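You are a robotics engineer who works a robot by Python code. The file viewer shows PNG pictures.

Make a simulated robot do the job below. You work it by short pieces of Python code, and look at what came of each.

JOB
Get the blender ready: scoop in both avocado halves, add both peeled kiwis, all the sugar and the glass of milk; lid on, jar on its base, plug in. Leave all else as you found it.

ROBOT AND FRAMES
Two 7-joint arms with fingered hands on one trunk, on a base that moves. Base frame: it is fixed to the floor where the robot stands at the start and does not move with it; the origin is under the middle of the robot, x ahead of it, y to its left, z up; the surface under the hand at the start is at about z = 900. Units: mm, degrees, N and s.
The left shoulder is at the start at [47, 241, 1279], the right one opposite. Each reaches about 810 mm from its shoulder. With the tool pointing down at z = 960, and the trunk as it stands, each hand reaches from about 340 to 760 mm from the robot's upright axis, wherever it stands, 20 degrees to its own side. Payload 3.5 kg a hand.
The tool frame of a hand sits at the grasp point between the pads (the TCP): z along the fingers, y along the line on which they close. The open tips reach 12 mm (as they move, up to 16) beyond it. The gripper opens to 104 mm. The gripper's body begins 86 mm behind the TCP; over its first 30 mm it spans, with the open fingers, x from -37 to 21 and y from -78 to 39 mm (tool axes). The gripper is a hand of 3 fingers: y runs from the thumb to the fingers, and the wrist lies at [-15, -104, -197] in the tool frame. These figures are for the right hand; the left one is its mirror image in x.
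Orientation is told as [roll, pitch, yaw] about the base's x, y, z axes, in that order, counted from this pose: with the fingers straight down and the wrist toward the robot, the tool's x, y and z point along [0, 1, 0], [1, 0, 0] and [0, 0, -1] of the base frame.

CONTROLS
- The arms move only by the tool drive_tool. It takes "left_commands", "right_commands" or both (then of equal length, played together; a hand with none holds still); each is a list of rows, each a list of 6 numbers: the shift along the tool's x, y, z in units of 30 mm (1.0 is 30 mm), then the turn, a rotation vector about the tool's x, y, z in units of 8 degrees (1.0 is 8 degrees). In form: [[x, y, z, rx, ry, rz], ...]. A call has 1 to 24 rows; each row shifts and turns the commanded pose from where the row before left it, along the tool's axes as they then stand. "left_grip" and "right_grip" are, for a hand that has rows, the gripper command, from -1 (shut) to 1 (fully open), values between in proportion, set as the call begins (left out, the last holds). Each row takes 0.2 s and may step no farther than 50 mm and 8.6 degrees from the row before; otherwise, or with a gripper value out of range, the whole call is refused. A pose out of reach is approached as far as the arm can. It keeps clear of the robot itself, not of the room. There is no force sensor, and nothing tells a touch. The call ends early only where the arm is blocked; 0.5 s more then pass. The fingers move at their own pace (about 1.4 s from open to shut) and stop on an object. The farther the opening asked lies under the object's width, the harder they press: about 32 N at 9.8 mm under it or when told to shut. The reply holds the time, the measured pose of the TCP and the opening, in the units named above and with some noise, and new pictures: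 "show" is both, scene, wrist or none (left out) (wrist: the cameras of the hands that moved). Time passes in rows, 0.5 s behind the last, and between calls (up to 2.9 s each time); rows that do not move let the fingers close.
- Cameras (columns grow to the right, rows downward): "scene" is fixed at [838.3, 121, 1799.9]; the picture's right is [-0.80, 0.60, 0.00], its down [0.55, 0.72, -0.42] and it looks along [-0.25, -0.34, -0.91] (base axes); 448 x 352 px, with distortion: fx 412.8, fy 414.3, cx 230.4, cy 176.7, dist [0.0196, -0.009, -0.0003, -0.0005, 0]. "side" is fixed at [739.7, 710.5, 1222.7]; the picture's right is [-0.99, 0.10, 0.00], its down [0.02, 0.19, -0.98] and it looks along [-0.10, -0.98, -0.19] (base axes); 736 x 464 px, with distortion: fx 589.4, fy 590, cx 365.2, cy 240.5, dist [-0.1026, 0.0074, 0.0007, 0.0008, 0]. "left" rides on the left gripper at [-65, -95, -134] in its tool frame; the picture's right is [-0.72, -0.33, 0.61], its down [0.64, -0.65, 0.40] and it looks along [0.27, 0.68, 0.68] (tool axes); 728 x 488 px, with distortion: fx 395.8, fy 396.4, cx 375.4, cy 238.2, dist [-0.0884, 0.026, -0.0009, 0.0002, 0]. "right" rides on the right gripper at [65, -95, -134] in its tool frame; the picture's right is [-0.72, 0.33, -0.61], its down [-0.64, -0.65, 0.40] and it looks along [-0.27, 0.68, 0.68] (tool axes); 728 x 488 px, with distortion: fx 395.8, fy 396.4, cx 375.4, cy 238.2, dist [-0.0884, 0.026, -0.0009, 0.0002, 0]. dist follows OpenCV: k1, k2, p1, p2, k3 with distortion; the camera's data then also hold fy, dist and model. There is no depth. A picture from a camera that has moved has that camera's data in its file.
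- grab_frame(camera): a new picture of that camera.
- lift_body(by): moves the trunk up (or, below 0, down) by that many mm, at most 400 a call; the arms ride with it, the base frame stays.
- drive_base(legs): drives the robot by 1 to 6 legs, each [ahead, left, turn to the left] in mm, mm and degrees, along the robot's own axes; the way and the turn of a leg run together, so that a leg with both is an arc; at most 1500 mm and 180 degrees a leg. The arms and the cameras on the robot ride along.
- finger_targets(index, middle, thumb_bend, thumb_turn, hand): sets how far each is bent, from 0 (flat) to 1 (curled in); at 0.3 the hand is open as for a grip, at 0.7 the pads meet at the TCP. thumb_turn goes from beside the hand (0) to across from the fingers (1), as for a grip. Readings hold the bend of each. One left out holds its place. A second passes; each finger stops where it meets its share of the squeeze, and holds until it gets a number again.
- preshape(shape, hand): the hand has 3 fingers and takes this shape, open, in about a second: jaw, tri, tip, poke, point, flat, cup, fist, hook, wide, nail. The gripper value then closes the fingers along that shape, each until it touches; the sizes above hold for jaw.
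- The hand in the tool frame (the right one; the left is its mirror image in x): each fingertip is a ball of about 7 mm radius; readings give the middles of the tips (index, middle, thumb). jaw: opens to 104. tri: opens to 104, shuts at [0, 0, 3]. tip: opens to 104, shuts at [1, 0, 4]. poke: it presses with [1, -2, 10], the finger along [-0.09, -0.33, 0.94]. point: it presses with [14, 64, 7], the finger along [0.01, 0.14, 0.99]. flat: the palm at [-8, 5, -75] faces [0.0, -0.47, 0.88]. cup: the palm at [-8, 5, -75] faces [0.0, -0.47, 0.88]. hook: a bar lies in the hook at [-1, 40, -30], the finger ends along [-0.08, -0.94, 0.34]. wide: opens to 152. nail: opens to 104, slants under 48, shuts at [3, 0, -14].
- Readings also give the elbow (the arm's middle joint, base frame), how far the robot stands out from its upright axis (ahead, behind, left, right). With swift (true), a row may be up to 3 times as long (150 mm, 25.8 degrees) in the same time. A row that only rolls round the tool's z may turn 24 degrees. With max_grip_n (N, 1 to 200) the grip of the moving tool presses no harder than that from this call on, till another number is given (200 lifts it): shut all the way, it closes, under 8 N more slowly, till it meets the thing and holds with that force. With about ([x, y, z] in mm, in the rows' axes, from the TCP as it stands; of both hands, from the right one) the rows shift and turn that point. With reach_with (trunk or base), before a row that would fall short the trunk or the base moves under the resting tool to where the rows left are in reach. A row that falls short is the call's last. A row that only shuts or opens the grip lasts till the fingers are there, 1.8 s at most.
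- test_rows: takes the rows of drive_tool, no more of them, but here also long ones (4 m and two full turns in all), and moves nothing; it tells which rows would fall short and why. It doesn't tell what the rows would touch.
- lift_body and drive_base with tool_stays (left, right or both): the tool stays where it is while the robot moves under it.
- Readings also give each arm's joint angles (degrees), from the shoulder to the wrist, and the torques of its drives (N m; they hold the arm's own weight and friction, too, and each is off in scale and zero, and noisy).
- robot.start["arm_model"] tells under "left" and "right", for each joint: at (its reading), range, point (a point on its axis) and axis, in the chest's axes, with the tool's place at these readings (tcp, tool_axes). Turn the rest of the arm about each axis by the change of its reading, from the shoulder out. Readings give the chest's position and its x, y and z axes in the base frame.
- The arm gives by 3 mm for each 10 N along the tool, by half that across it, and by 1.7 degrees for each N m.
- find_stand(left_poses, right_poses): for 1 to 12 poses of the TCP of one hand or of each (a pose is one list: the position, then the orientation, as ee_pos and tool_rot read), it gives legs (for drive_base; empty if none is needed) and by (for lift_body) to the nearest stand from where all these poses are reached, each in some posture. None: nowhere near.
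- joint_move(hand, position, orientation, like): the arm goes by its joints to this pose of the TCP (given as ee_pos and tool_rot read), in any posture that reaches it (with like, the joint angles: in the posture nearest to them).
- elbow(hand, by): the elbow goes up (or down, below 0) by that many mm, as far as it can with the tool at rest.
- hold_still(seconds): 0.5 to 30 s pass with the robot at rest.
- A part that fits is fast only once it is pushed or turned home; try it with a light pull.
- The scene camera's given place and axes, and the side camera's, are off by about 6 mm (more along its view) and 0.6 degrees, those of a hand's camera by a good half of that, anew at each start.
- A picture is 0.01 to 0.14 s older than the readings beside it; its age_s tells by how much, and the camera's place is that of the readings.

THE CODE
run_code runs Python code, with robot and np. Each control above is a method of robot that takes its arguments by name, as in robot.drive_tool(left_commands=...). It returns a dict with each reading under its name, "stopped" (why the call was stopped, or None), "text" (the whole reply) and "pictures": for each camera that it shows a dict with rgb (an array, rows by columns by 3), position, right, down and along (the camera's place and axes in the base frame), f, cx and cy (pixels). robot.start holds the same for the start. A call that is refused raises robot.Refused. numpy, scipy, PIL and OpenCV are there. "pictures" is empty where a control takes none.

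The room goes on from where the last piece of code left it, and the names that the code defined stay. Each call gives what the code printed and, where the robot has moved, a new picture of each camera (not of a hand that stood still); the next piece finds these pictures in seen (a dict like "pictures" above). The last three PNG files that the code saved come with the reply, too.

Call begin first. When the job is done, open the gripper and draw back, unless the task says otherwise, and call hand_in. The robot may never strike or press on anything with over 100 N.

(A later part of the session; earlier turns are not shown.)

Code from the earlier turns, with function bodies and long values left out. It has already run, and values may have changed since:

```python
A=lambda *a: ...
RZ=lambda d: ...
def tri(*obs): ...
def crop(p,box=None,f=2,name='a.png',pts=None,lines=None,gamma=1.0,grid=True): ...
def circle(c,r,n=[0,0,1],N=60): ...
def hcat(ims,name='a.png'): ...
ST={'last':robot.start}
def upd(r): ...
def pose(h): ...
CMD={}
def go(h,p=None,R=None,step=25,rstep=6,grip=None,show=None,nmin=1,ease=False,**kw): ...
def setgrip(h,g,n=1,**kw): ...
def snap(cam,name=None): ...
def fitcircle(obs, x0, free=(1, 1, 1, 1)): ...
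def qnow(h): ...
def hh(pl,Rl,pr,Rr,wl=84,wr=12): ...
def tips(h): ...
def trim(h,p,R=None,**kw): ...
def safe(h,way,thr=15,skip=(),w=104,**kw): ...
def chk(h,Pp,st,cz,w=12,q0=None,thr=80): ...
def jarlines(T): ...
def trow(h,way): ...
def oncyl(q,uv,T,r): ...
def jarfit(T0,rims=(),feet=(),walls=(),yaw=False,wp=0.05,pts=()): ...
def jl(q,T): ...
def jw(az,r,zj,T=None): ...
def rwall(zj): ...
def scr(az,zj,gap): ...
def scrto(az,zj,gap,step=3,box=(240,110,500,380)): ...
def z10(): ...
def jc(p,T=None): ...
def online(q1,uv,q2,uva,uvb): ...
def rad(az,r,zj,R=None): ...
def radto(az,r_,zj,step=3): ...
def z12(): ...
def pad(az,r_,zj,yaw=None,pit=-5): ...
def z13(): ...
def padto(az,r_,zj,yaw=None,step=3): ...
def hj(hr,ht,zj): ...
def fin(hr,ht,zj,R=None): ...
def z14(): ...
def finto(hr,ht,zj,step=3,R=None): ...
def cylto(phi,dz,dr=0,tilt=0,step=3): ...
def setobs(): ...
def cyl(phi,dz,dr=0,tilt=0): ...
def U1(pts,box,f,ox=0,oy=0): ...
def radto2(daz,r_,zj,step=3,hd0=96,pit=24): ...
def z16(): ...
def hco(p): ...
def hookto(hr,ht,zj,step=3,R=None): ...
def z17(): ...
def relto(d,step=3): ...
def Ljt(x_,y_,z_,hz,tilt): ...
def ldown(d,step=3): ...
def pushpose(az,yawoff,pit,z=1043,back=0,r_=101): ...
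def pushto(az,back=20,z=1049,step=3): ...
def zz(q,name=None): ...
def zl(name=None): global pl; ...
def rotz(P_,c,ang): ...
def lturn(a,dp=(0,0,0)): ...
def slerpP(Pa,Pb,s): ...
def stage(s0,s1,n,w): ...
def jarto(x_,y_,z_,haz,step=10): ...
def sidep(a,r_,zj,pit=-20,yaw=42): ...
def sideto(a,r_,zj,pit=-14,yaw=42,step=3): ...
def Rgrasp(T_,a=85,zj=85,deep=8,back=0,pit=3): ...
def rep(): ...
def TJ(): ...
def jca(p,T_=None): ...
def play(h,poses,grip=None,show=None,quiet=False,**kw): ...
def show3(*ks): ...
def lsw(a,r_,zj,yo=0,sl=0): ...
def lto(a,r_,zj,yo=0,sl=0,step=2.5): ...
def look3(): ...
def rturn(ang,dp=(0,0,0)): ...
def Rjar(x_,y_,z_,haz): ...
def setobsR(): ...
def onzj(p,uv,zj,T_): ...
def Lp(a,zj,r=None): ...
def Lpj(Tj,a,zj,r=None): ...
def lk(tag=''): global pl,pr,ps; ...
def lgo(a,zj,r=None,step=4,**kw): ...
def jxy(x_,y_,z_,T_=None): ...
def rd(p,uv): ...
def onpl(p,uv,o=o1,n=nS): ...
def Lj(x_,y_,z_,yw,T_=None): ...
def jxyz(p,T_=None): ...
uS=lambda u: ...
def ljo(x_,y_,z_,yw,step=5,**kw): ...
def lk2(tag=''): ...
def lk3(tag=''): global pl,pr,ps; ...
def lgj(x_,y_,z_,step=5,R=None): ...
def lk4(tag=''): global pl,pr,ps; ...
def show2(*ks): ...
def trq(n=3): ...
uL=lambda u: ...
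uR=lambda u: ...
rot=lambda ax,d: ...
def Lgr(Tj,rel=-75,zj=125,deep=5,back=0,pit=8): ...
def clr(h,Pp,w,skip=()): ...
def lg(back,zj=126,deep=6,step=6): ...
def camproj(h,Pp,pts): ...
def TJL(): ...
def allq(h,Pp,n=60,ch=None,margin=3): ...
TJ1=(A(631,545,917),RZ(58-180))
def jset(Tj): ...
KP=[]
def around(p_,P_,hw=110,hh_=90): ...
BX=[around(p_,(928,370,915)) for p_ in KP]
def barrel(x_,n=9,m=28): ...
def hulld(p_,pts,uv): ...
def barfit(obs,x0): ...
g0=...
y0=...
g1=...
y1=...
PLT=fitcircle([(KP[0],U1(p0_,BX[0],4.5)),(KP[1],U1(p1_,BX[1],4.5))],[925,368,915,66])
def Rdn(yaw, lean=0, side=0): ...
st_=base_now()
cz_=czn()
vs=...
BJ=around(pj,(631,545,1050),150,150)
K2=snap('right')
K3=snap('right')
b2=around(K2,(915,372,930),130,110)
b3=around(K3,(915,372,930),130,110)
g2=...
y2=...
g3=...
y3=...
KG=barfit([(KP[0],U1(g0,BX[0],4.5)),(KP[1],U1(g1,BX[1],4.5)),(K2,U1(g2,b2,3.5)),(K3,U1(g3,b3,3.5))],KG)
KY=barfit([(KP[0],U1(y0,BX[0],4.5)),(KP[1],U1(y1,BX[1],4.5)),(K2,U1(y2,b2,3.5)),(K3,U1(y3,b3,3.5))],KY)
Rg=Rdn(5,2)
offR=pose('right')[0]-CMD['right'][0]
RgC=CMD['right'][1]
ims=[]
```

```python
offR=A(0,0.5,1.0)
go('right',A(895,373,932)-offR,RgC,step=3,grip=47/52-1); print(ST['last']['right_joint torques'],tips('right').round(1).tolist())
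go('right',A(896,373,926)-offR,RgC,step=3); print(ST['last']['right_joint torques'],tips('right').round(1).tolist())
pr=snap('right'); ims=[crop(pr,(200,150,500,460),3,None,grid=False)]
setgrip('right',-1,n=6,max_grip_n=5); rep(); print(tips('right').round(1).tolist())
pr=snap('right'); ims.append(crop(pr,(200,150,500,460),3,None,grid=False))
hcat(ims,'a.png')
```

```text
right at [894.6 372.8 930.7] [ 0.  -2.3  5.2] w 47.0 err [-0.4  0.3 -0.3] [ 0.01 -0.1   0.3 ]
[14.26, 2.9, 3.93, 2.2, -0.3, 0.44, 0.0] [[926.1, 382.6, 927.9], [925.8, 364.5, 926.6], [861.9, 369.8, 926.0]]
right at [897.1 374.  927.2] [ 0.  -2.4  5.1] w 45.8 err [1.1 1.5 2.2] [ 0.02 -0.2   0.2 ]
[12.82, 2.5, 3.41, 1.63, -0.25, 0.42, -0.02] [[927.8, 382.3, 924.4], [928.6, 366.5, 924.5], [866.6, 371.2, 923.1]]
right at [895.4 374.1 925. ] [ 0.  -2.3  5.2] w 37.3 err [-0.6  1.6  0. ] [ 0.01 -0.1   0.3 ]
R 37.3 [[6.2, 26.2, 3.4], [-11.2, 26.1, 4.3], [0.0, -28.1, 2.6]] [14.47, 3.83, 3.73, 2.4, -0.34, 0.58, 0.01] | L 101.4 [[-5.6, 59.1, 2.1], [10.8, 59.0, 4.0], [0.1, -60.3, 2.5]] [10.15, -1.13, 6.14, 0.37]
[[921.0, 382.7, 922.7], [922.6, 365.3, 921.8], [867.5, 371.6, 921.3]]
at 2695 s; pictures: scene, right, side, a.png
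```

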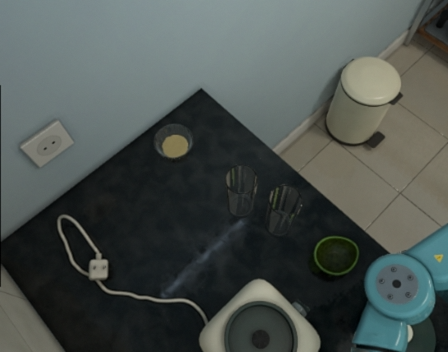

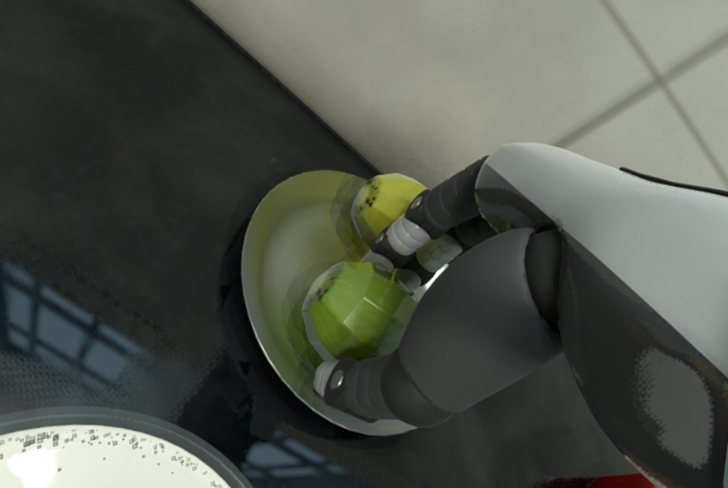

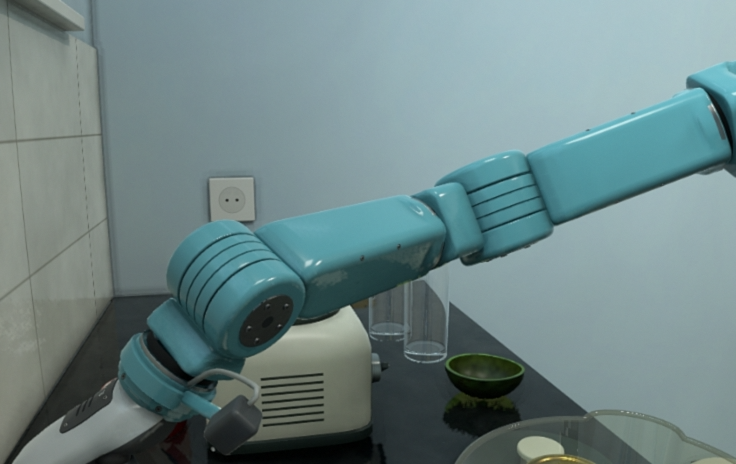

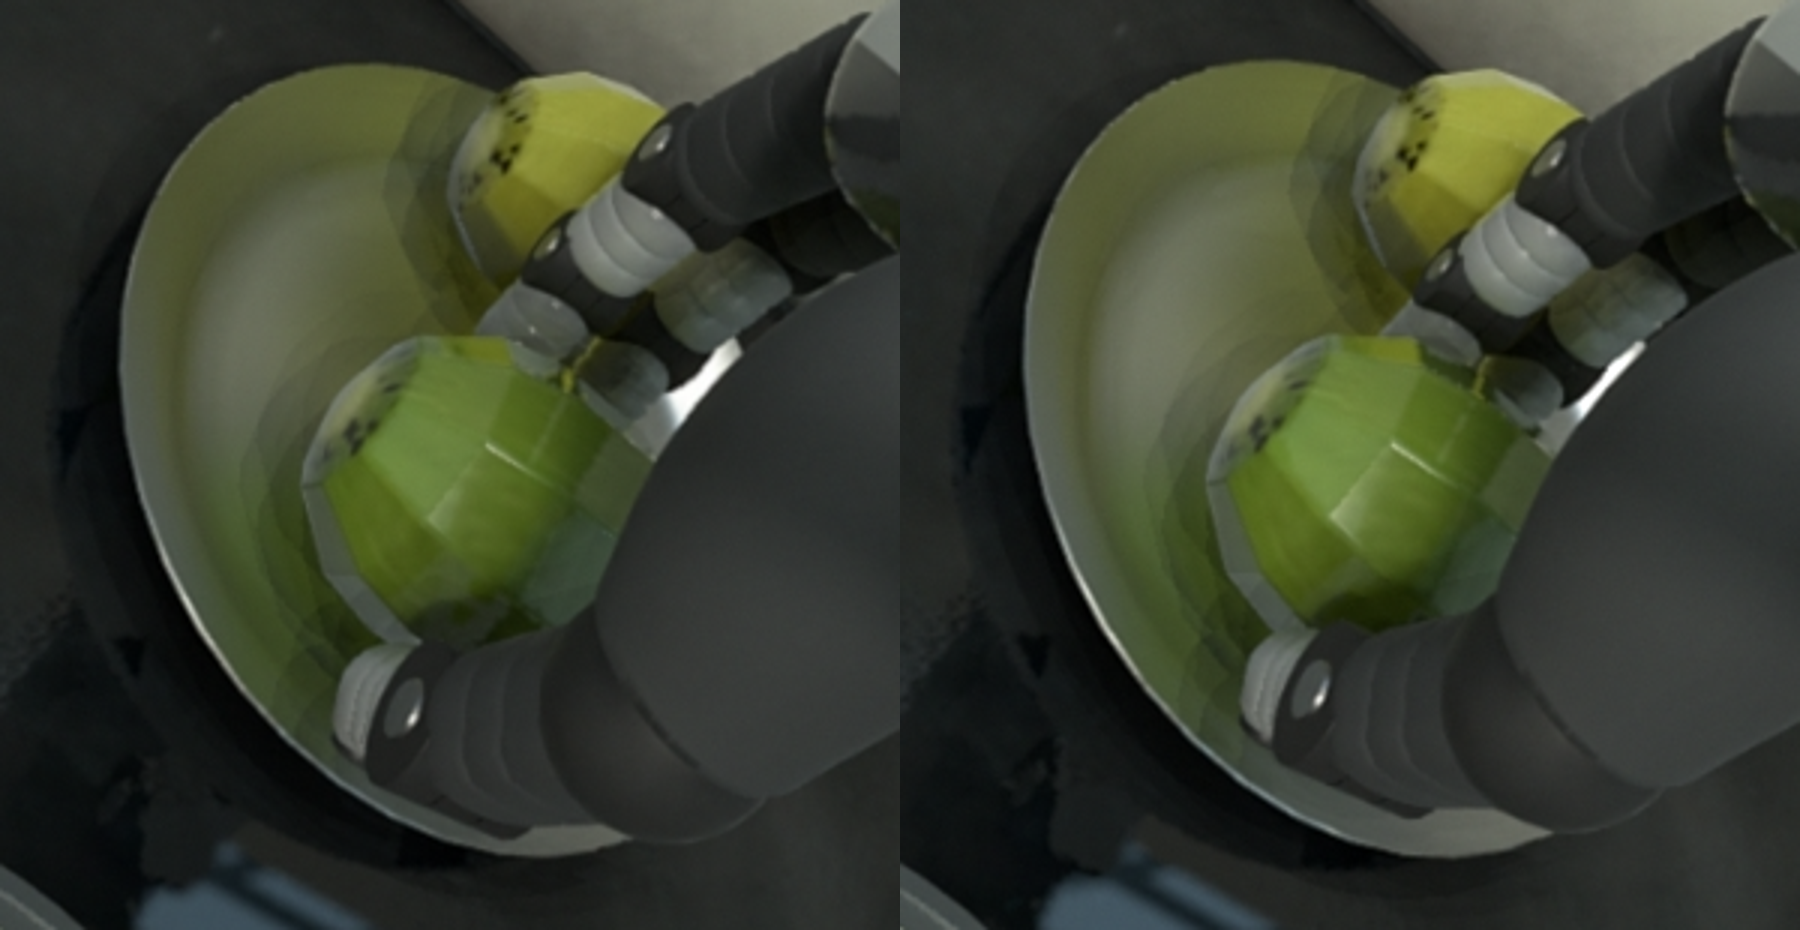

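```python
go('right',CMD['right'][0]+A(-2,0,25),RgC,step=5); rep()
pr=snap('right'); ims=[crop(pr,(200,150,500,460),3,None,grid=False)]
upd(robot.hold_still(seconds=2)); rep()
pr=snap('right'); ims.append(crop(pr,(200,150,500,460),3,None,grid=False))
hcat(ims,'a.png')
for yw,ln in [(-45,10),(-45,20),(-30,10),(-30,20),(0,10)]:
    print(yw,ln,chk('right',(A(640,536,1075),Rdn(yw,ln)),st_,cz_,w=44,thr=0)[:2],chk('right',(A(640,536,1140),Rdn(yw,ln)),st_,cz_,w=44,thr=0)[:2])
```

```text
right at [894.4 374.  950. ] [ 0.  -2.3  5.2] w 37.7 err [0.4 1.5 0. ] [ 0.01 -0.1   0.3 ]
R 37.7 [[6.2, 26.2, 3.4], [-11.2, 26.1, 4.3], [0.0, -28.1, 2.6]] [14.93, 3.9, 4.14, 2.58, -0.3, 0.43, 0.03] | L 101.4 [[-5.6, 59.1, 2.1], [10.8, 59.0, 4.0], [0.1, -60.3, 2.5]] [10.4, -1.07, 6.34, 0.43]
R 37.4 [[6.2, 26.2, 3.4], [-11.2, 26.1, 4.3], [0.0, -28.1, 2.6]] [14.85, 3.35, 4.45, 2.59, -0.37, 0.48, 0.14] | L 101.4 [[-5.6, 59.1, 2.1], [10.8, 59.0, 4.0], [0.1, -60.3, 2.5]] [10.45, -0.97, 6.18, 0.39]
-45 10 ([110, 8, -110, 83, 80, -113, 143], 0.0) ([120, 7, -113, 82, 88, -113, 139], 0.1)
-45 20 ([113, 0, -120, 81, 83, -113, 145], 0.0) ([123, 0, -121, 80, 89, -113, 140], 0.0)
-30 10 ([107, 15, -105, 95, 68, -112, 134], 0.0) ([117, 14, -106, 93, 77, -112, 130], 0.2)
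-30 20 ([111, 8, -114, 94, 69, -113, 140], 0.0) ([120, 8, -114, 94, 76, -113, 135], 0.1)
0 10 ([85, 28, -79, 112, 37, -113, 99], 0.0) ([99, 28, -82, 111, 50, -113, 101], 0.0)
at 2699 s; pictures: scene, right, side, a.png
```

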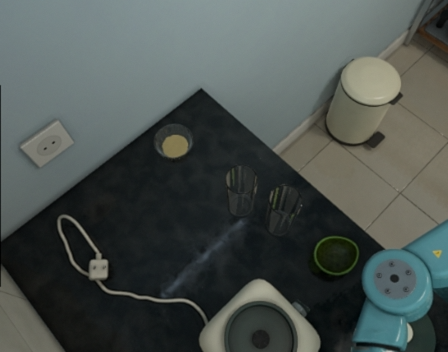

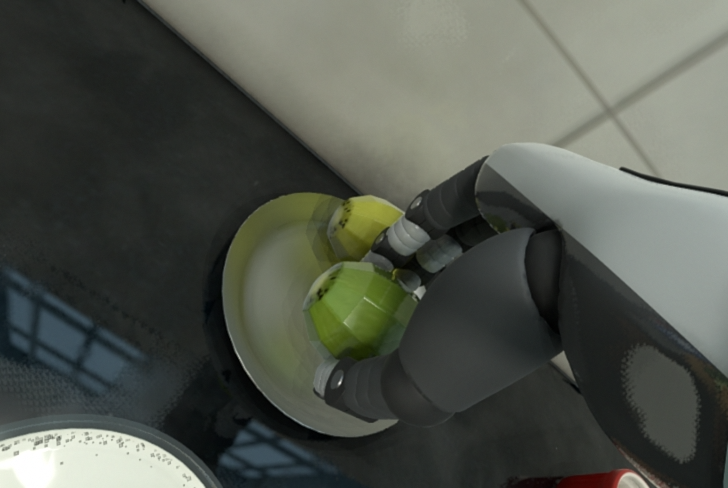

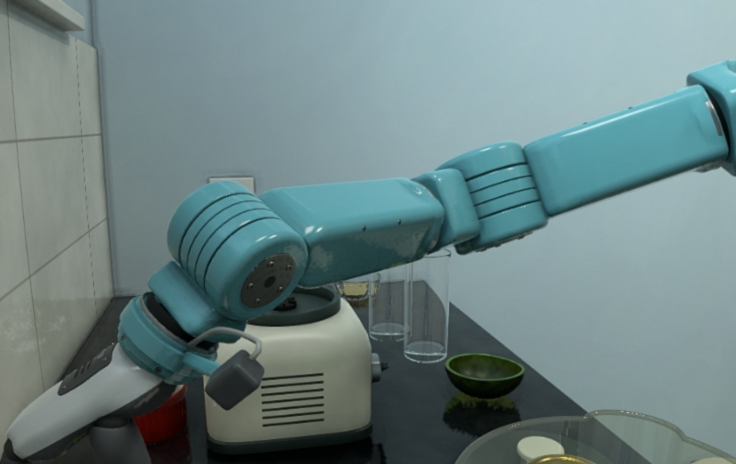

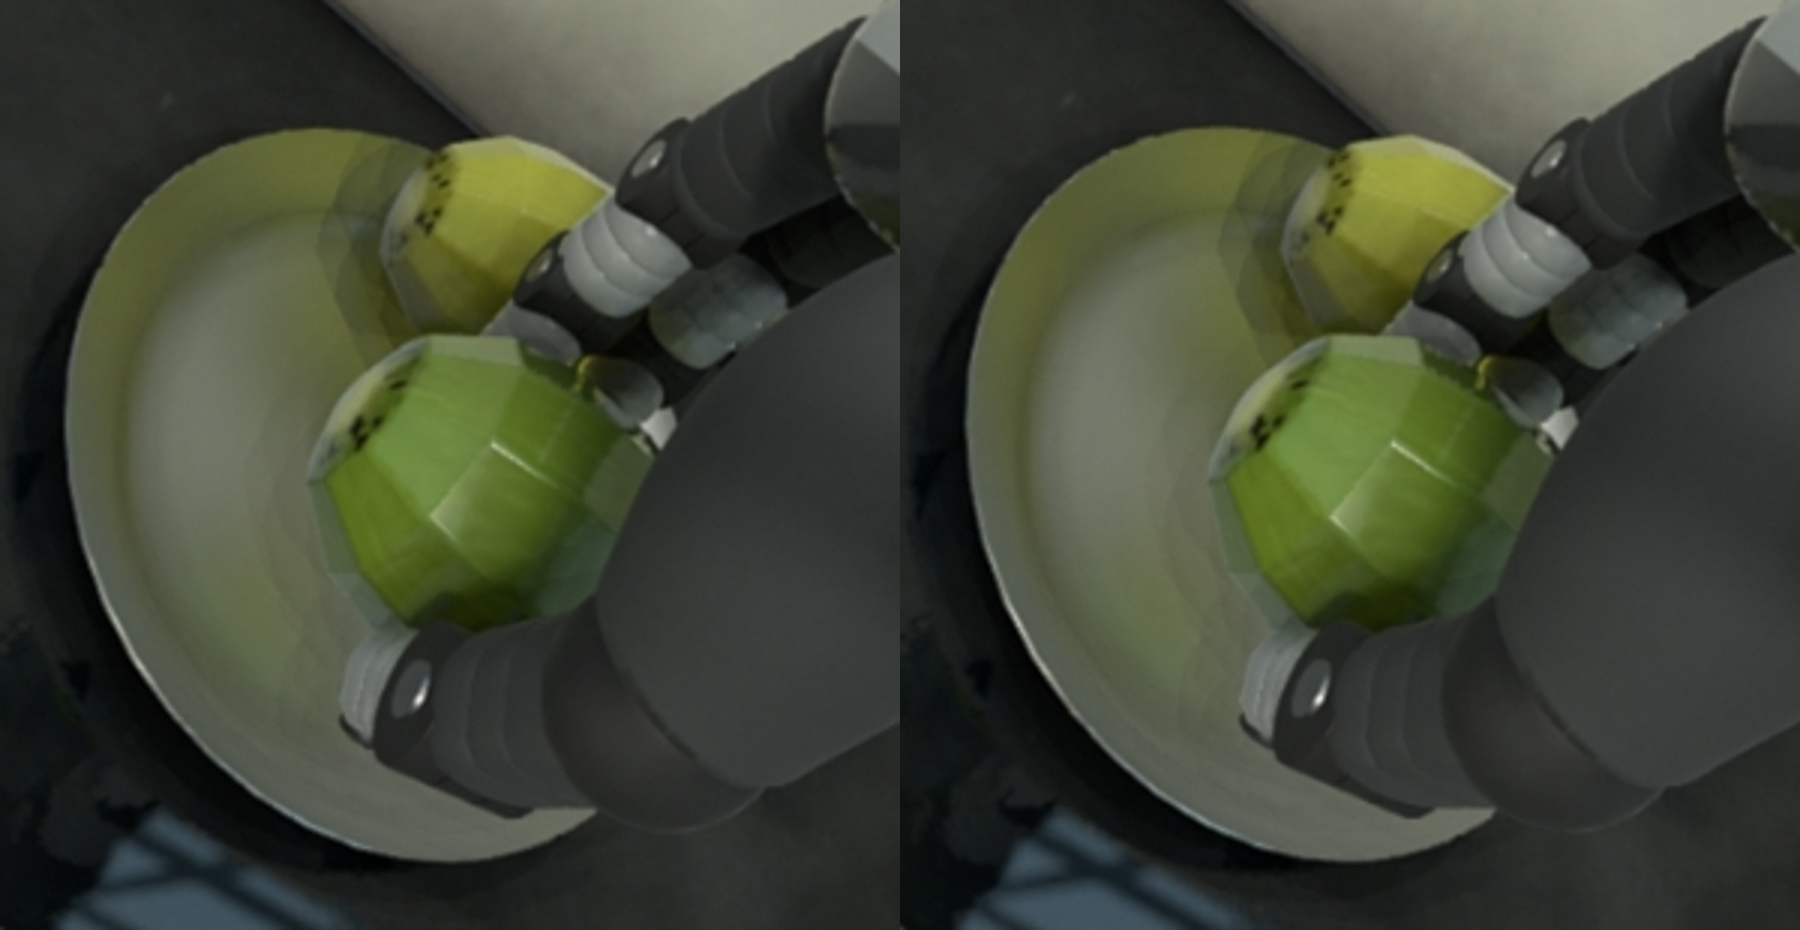

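```python
Rr=Rdn(-30,5,10)
w=[(A(893,380,1060),RgC),(A(860,450,1130),Rdn(0,5,3)),(A(770,490,1140),Rdn(-12,5,6)),(A(640,537,1140),Rr)]
tx=trow('right',w+[(A(640,537,1075),Rr)]); print(tx)
print(hh(*CMD['left'],A(640,537,1075),Rr,104,44))
if 'every row' in tx:
    safe('right',w,w=40,thr=10,skip=('plate',),step=15,rstep=4); trim('right',*w[-1]); rep(); print(qnow('right').round())
    pr=snap('right'); pl=snap('left')
    crop(pr,(100,150,520,488),2.4,'a.png',lines=jarlines(TJ1)[:3],gamma=0.8)
    crop(pl,(400,50,728,420),2.4,'b.png',lines=jarlines(TJ1)[:3],gamma=0.8)
```

```text
every row is in reach
right fingertips at the last pose, as now bent (base frame): [[666.0, 530.0, 1075.0], [657.0, 516.0, 1072.0], [616.0, 552.0, 1070.0]]
(104, 'hand8', 'hand12')
right at [ 639.4  535.  1140. ] [ 10.2  -5.3 -29.8] w 38.6 err [-0.6 -2.   0. ] [ 0.02 -0.36  0.22]
right at [ 639.2  538.3 1141.1] [  9.8  -4.9 -30.2] w 38.7 err [-1.4 -0.7  1.1] [-0.1  -0.17  0.  ]
R 38.7 [[6.2, 26.2, 3.4], [-11.2, 26.1, 4.3], [-0.7, -27.7, 2.9]] [13.9, 0.02, 4.82, -0.63, -0.81, -0.21, 0.09] | L 101.4 [[-5.6, 59.1, 2.1], [10.8, 59.0, 4.0], [0.1, -60.3, 2.5]] [10.49, -1.21, 6.01, 0.15]
[ 109.   22.  -93.  101.   66. -114.  134.]
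at 2707 s; pictures: scene, right, side, a.png, b.png
```

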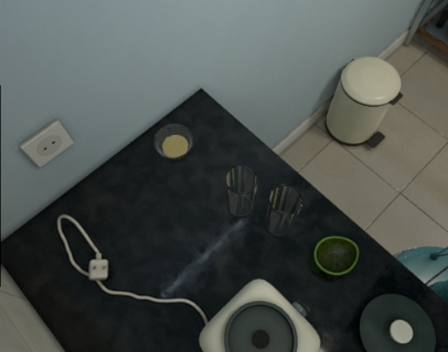

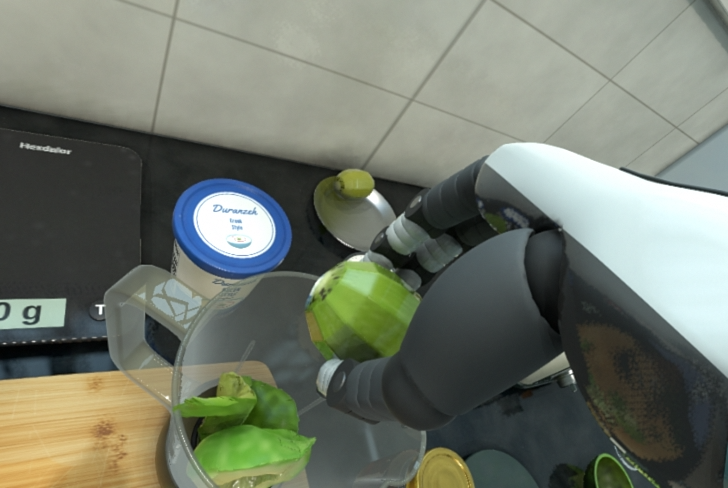

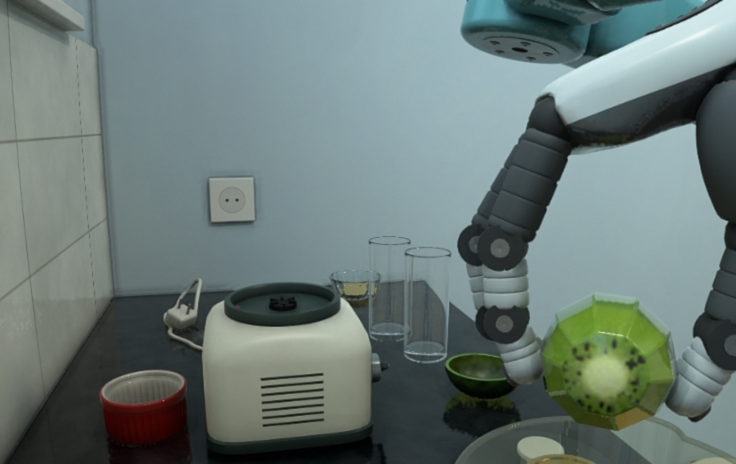

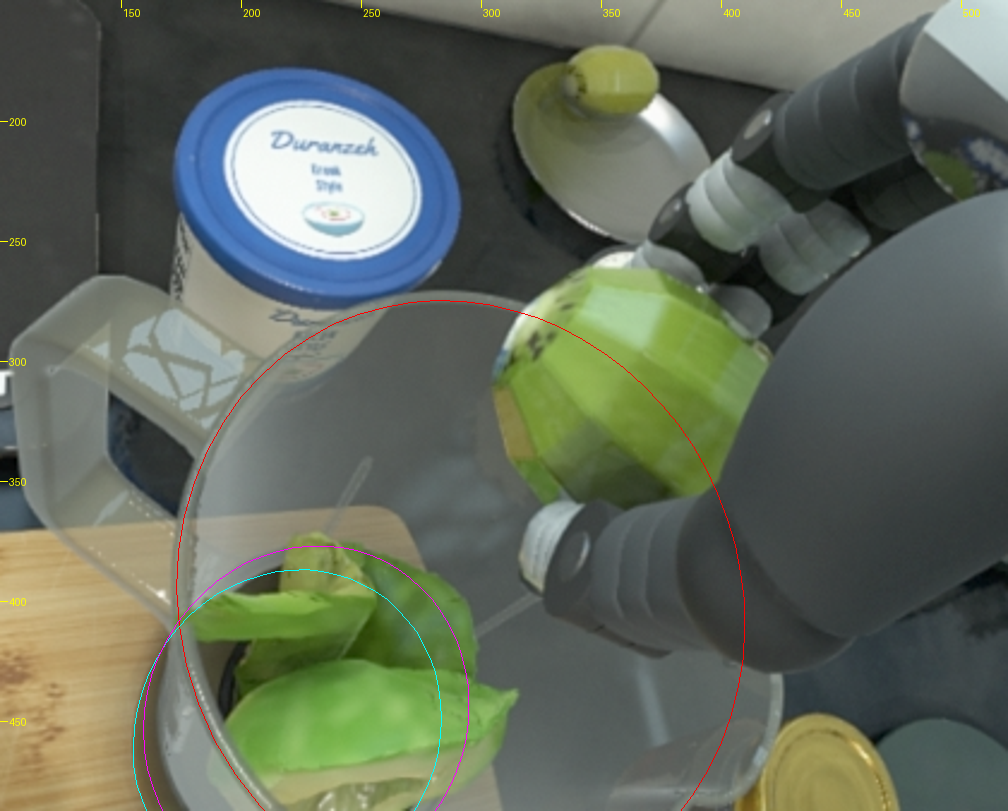

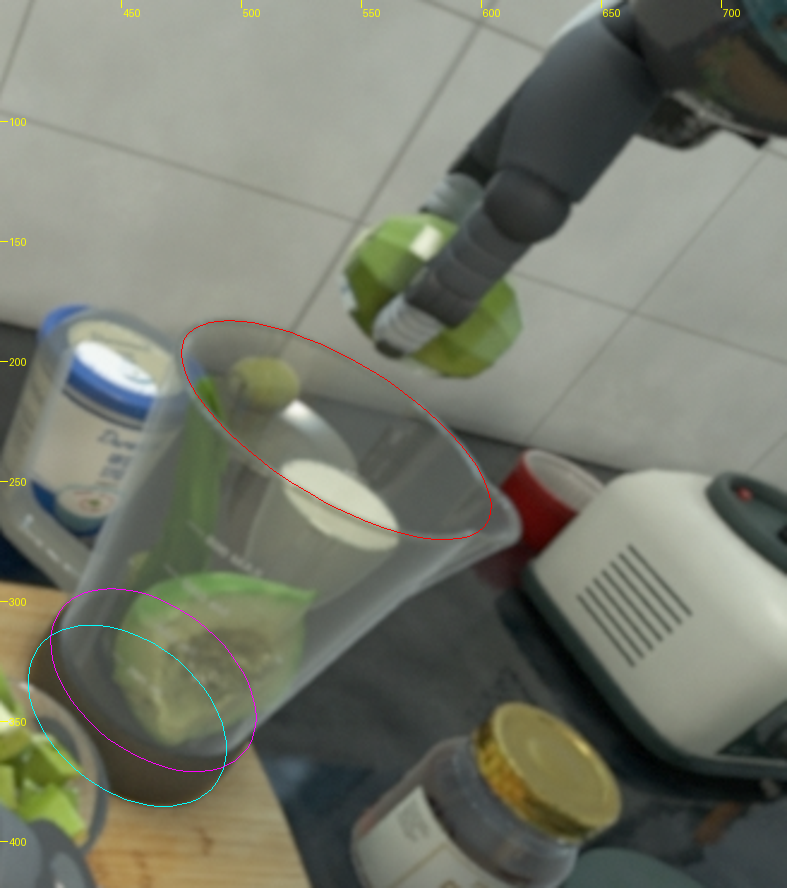

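```python
offR=A(-0.5,0.3,1.0); RrC=CMD['right'][1]
go('right',A(636,541,1100)-offR,RrC,step=10); rep()
go('right',A(636,541,1075)-offR,RrC,step=6); rep()
print([jxyz(t,TJ1) for t in tips('right')])
pr=snap('right'); pl=snap('left')
crop(pr,(100,120,520,488),2.4,'a.png',lines=jarlines(TJ1)[:1],gamma=0.8)
crop(pl,(400,50,728,420),2.4,'b.png',lines=jarlines(TJ1)[:1],gamma=0.8)
```

```text
right at [ 634.2  541.5 1099.1] [  9.9  -4.9 -30.1] w 38.7 err [-2.3  0.8  0.1] [-0.01 -0.22  0.11]
R 38.7 [[6.2, 26.2, 3.4], [-11.2, 26.1, 4.3], [-0.5, -28.5, 3.0]] [13.58, -0.19, 4.18, -1.1, -0.72, -0.34, 0.04] | L 101.4 [[-5.6, 59.1, 2.1], [10.8, 59.0, 4.0], [0.1, -60.3, 2.5]] [9.94, -1.07, 6.08, 0.4]
right at [ 636.8  541.9 1074.1] [  9.8  -4.9 -30.1] w 38.4 err [0.3 1.2 0.1] [-0.1  -0.17  0.1 ]
R 38.4 [[6.2, 26.2, 3.4], [-11.2, 26.1, 4.3], [-0.5, -28.5, 3.0]] [13.4, 0.32, 4.19, -1.03, -0.72, -0.51, 0.1] | L 101.4 [[-5.6, 59.1, 2.1], [10.8, 59.0, 4.0], [0.1, -60.3, 2.5]] [10.64, -0.16, 6.26, 0.69]
[array([  8., -33., 157.]), array([ -9., -33., 153.]), array([ -0.,  22., 152.])]
at 2710 s; pictures: scene, right, side, a.png, b.png
```

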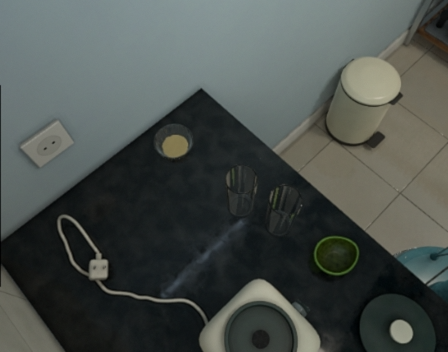

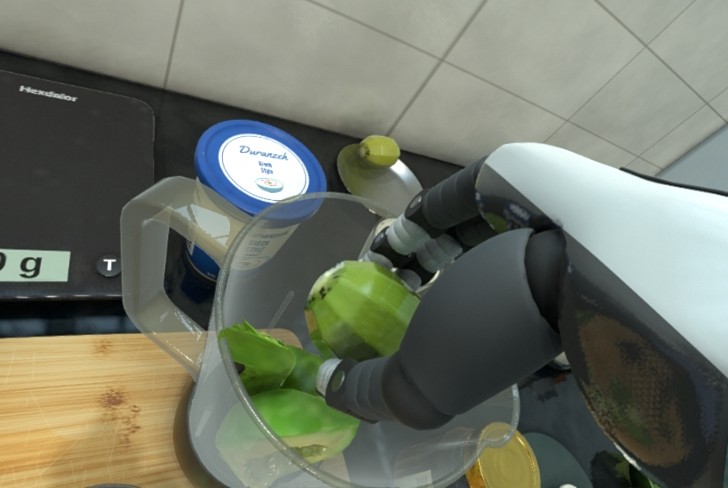

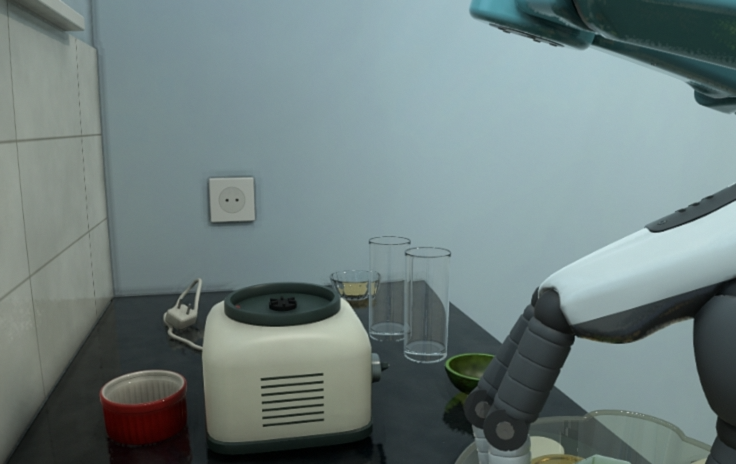

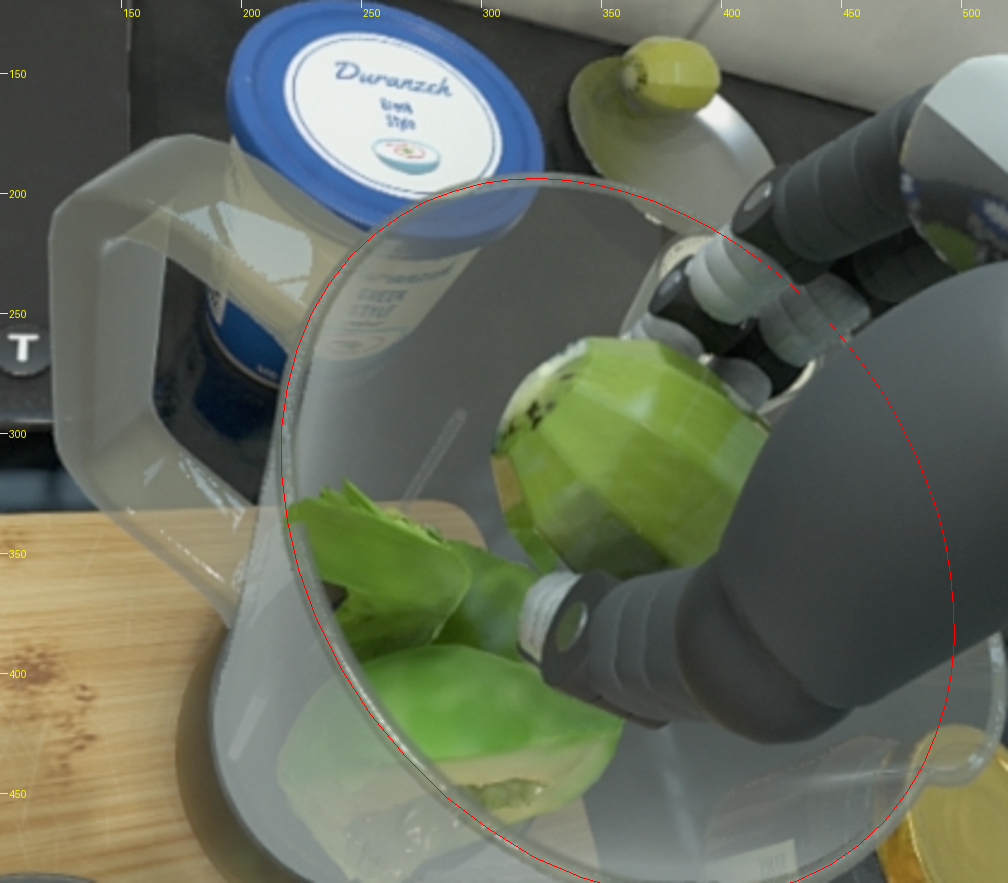

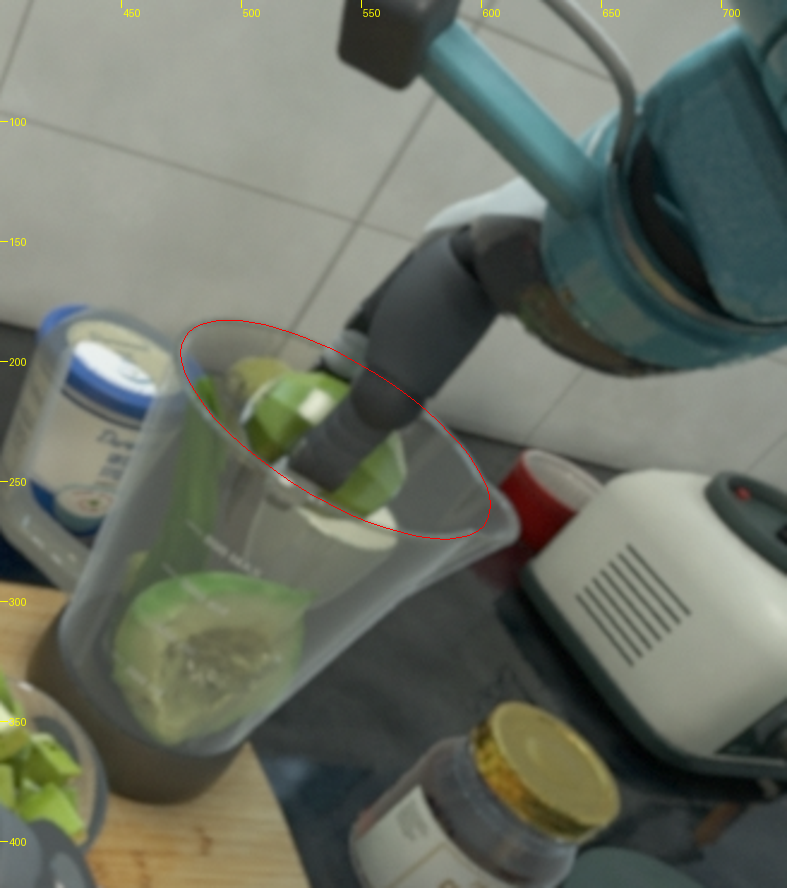

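```python
go('right',A(635,541,1070)-offR,RrC,step=6)
setgrip('right',50/52-1,n=4); rep()
pr=snap('right'); ims=[crop(pr,(100,120,520,488),2.2,None,gamma=0.8,grid=False)]
go('right',A(635,541,1150)-offR,RrC,step=10)
safe('right',[vs[7][0]],w=52)
pj=snap('right'); pl=snap('left')
ims.append(crop(pj,BJ,2.7,None,gamma=0.8,grid=False)); hcat(ims,'a.png')
crop(pl,(400,130,660,420),3,'b.png',lines=jarlines(TJ1)[:1],gamma=0.8)
```

```text
right at [ 635.6  543.1 1070.5] [  9.9  -5.1 -30.1] w 38.4 err [0.1 2.4 1.5] [-0.11 -0.4   0.11]
right at [ 635.4  542.2 1068.8] [  9.9  -5.  -30.1] w 49.2 err [-0.1  1.5 -0.2] [-0.06 -0.31  0.11]
R 49.2 [[6.0, 31.2, 4.1], [-11.5, 33.0, 3.3], [-0.1, -32.7, 3.1]] [13.6, 1.18, 3.64, -1.27, -0.51, -0.73, -0.01] | L 101.4 [[-5.6, 59.1, 2.1], [10.8, 59.0, 4.0], [0.1, -60.3, 2.5]] [10.47, -0.49, 6.17, 0.55]
right at [ 636.   542.3 1148.2] [  9.9  -4.7 -30.1] w 50.1 err [ 0.5  1.6 -0.8] [ 0.09 -0.05  0.11]
right at [ 637.6  547.4 1175.9] [ 0.2 14.7 60.4] w 50.1 err [-0.63  0.44 -0.77] [0.36 0.02 0.35]
at 2718 s; pictures: scene, right, side, a.png, b.png
```

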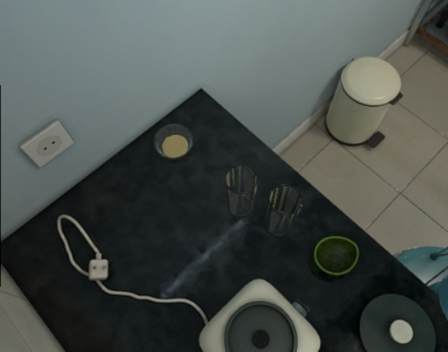

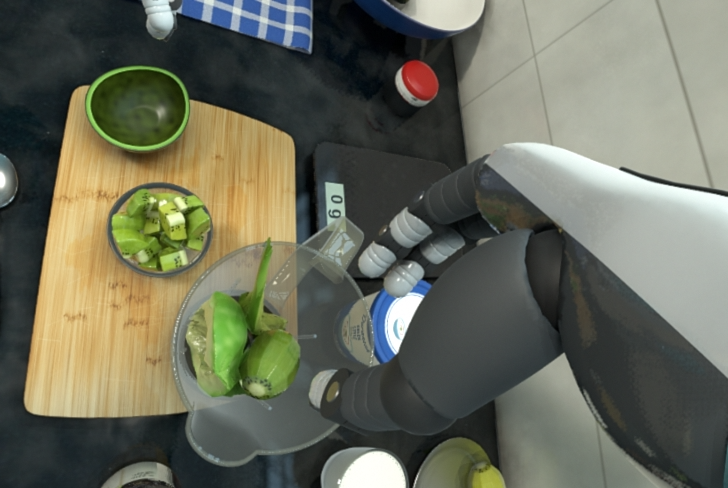

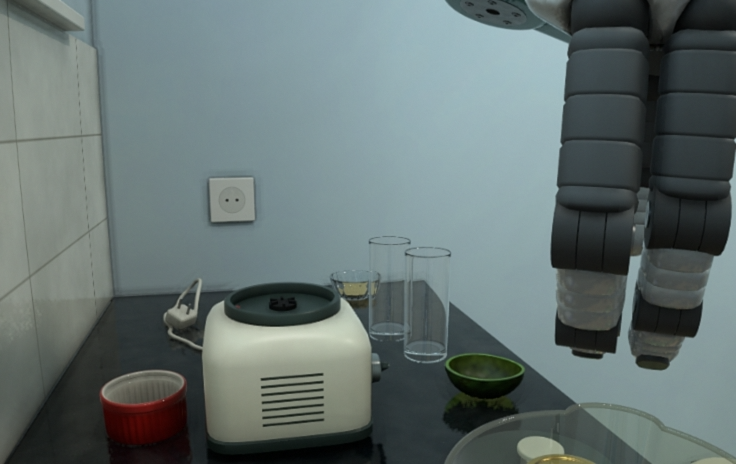

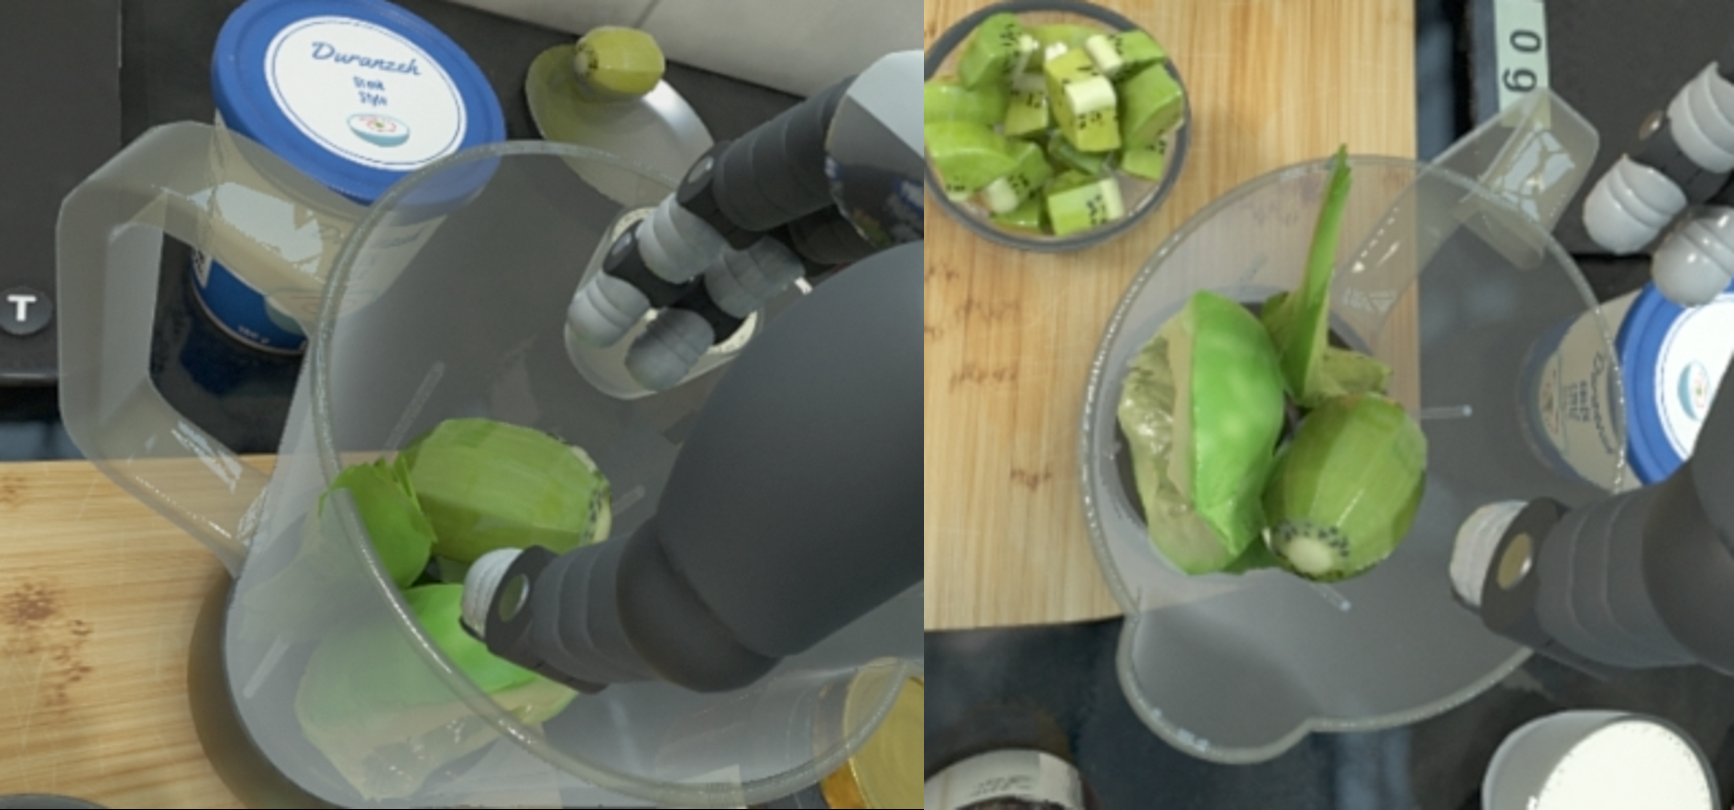

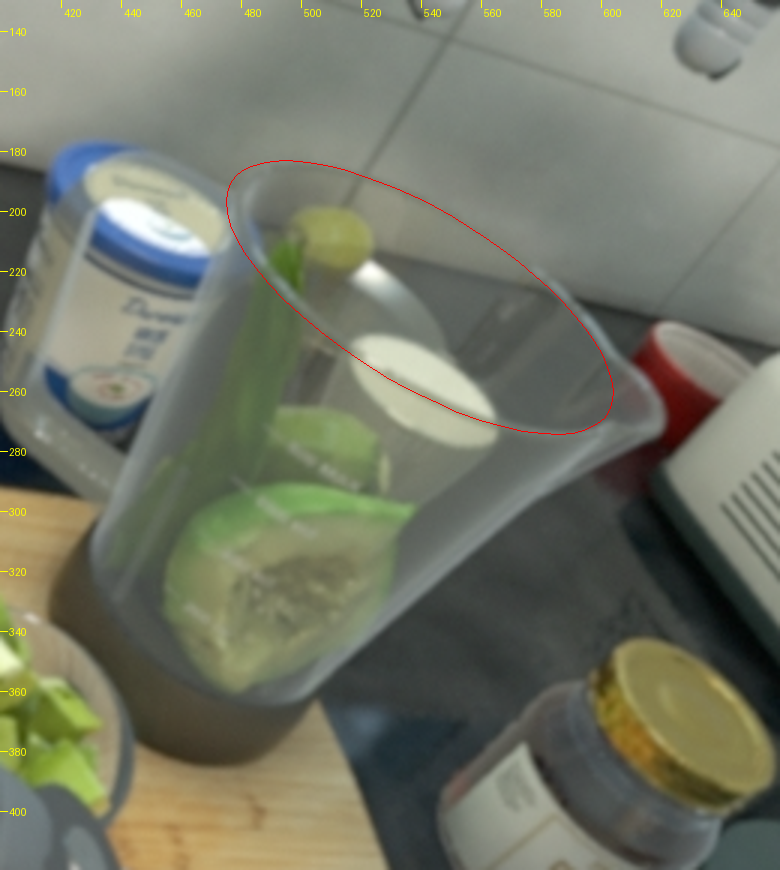

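```python
rt=U1(A([(1085,440),(1105,330),(1170,235),(1270,170),(1380,158),(1480,190),(1560,260),(1610,350),(1620,450),(1530,650),(1440,708),(1330,725),(1125,610)])-A(924,0),BJ,2.7)
bl=(400,130,660,420)
rl=U1([(243,200),(262,250),(300,300),(400,380),(500,422),(615,360),(540,270),(440,200),(330,160),(270,165)],bl,3)
print(fitcircle([(pj,rt)],[631,541,1091,59.5],(1,1,0,1)), fitcircle([(pl,rl)],[631,541,1091,59.5],(1,1,0,0)))
cj=fitcircle([(pj,rt),(pl,rl)],[631,541,1091,59.5],(1,1,0,1))
TJ1=(A(cj[0],cj[1],917),RZ(58-180)); jset(TJ1)
tp=tri((pj,U1([(419,148)],BJ,2.7)[0]),(pl,U1([(293,235)],bl,3)[0])); print(tp,tp[0]-TJ1[0])
safe('right',[(A(760,470,1170),Rdn(30,0)),(A(900,375,1100),Rdn(8,8))],w=58,grip=58/52-1); K2=snap('right')
safe('right',[(A(935,378,1000),Rdn(10,8))],w=58,thr=10); K3=snap('right')
b2=around(K2,(945,375,930),100,90); b3=around(K3,(945,375,930),120,100)
hcat([crop(K2,b2,4,None,lines=barrel(KY,3)+[circle(PLT[:3],PLT[3])],grid=False),crop(K3,b3,4,None,lines=barrel(KY,3)+[circle(PLT[:3],PLT[3])],grid=False)],'a.png')
```

```text
circle [ 630.62  538.38 1091.     60.92] rms px 0.9540120921943346
circle [ 633.26  540.33 1091.     59.5 ] rms px 1.2998888262250643
[ 630.62  538.38 1091.     60.92] [ 633.26  540.33 1091.     59.5 ]
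circle [ 630.93  538.54 1091.     61.06] rms px 1.2251112451782076
(array([ 611.91,  597.09, 1102.55]), [1.0, 1.0]) [-19.01  58.55 185.55]
right at [ 899.6  374.1 1101.7] [-0.1 -8.1  8.1] w 56.5 err [-0.4 -0.9  1.7] [-0.08 -0.11  0.09]
right at [935.  377.6 999.2] [ 0.3 -8.2  9.7] w 56.5 err [ 0.  -0.4 -0.8] [ 0.33 -0.15 -0.26]
at 2722 s; pictures: scene, right, side, a.png
```

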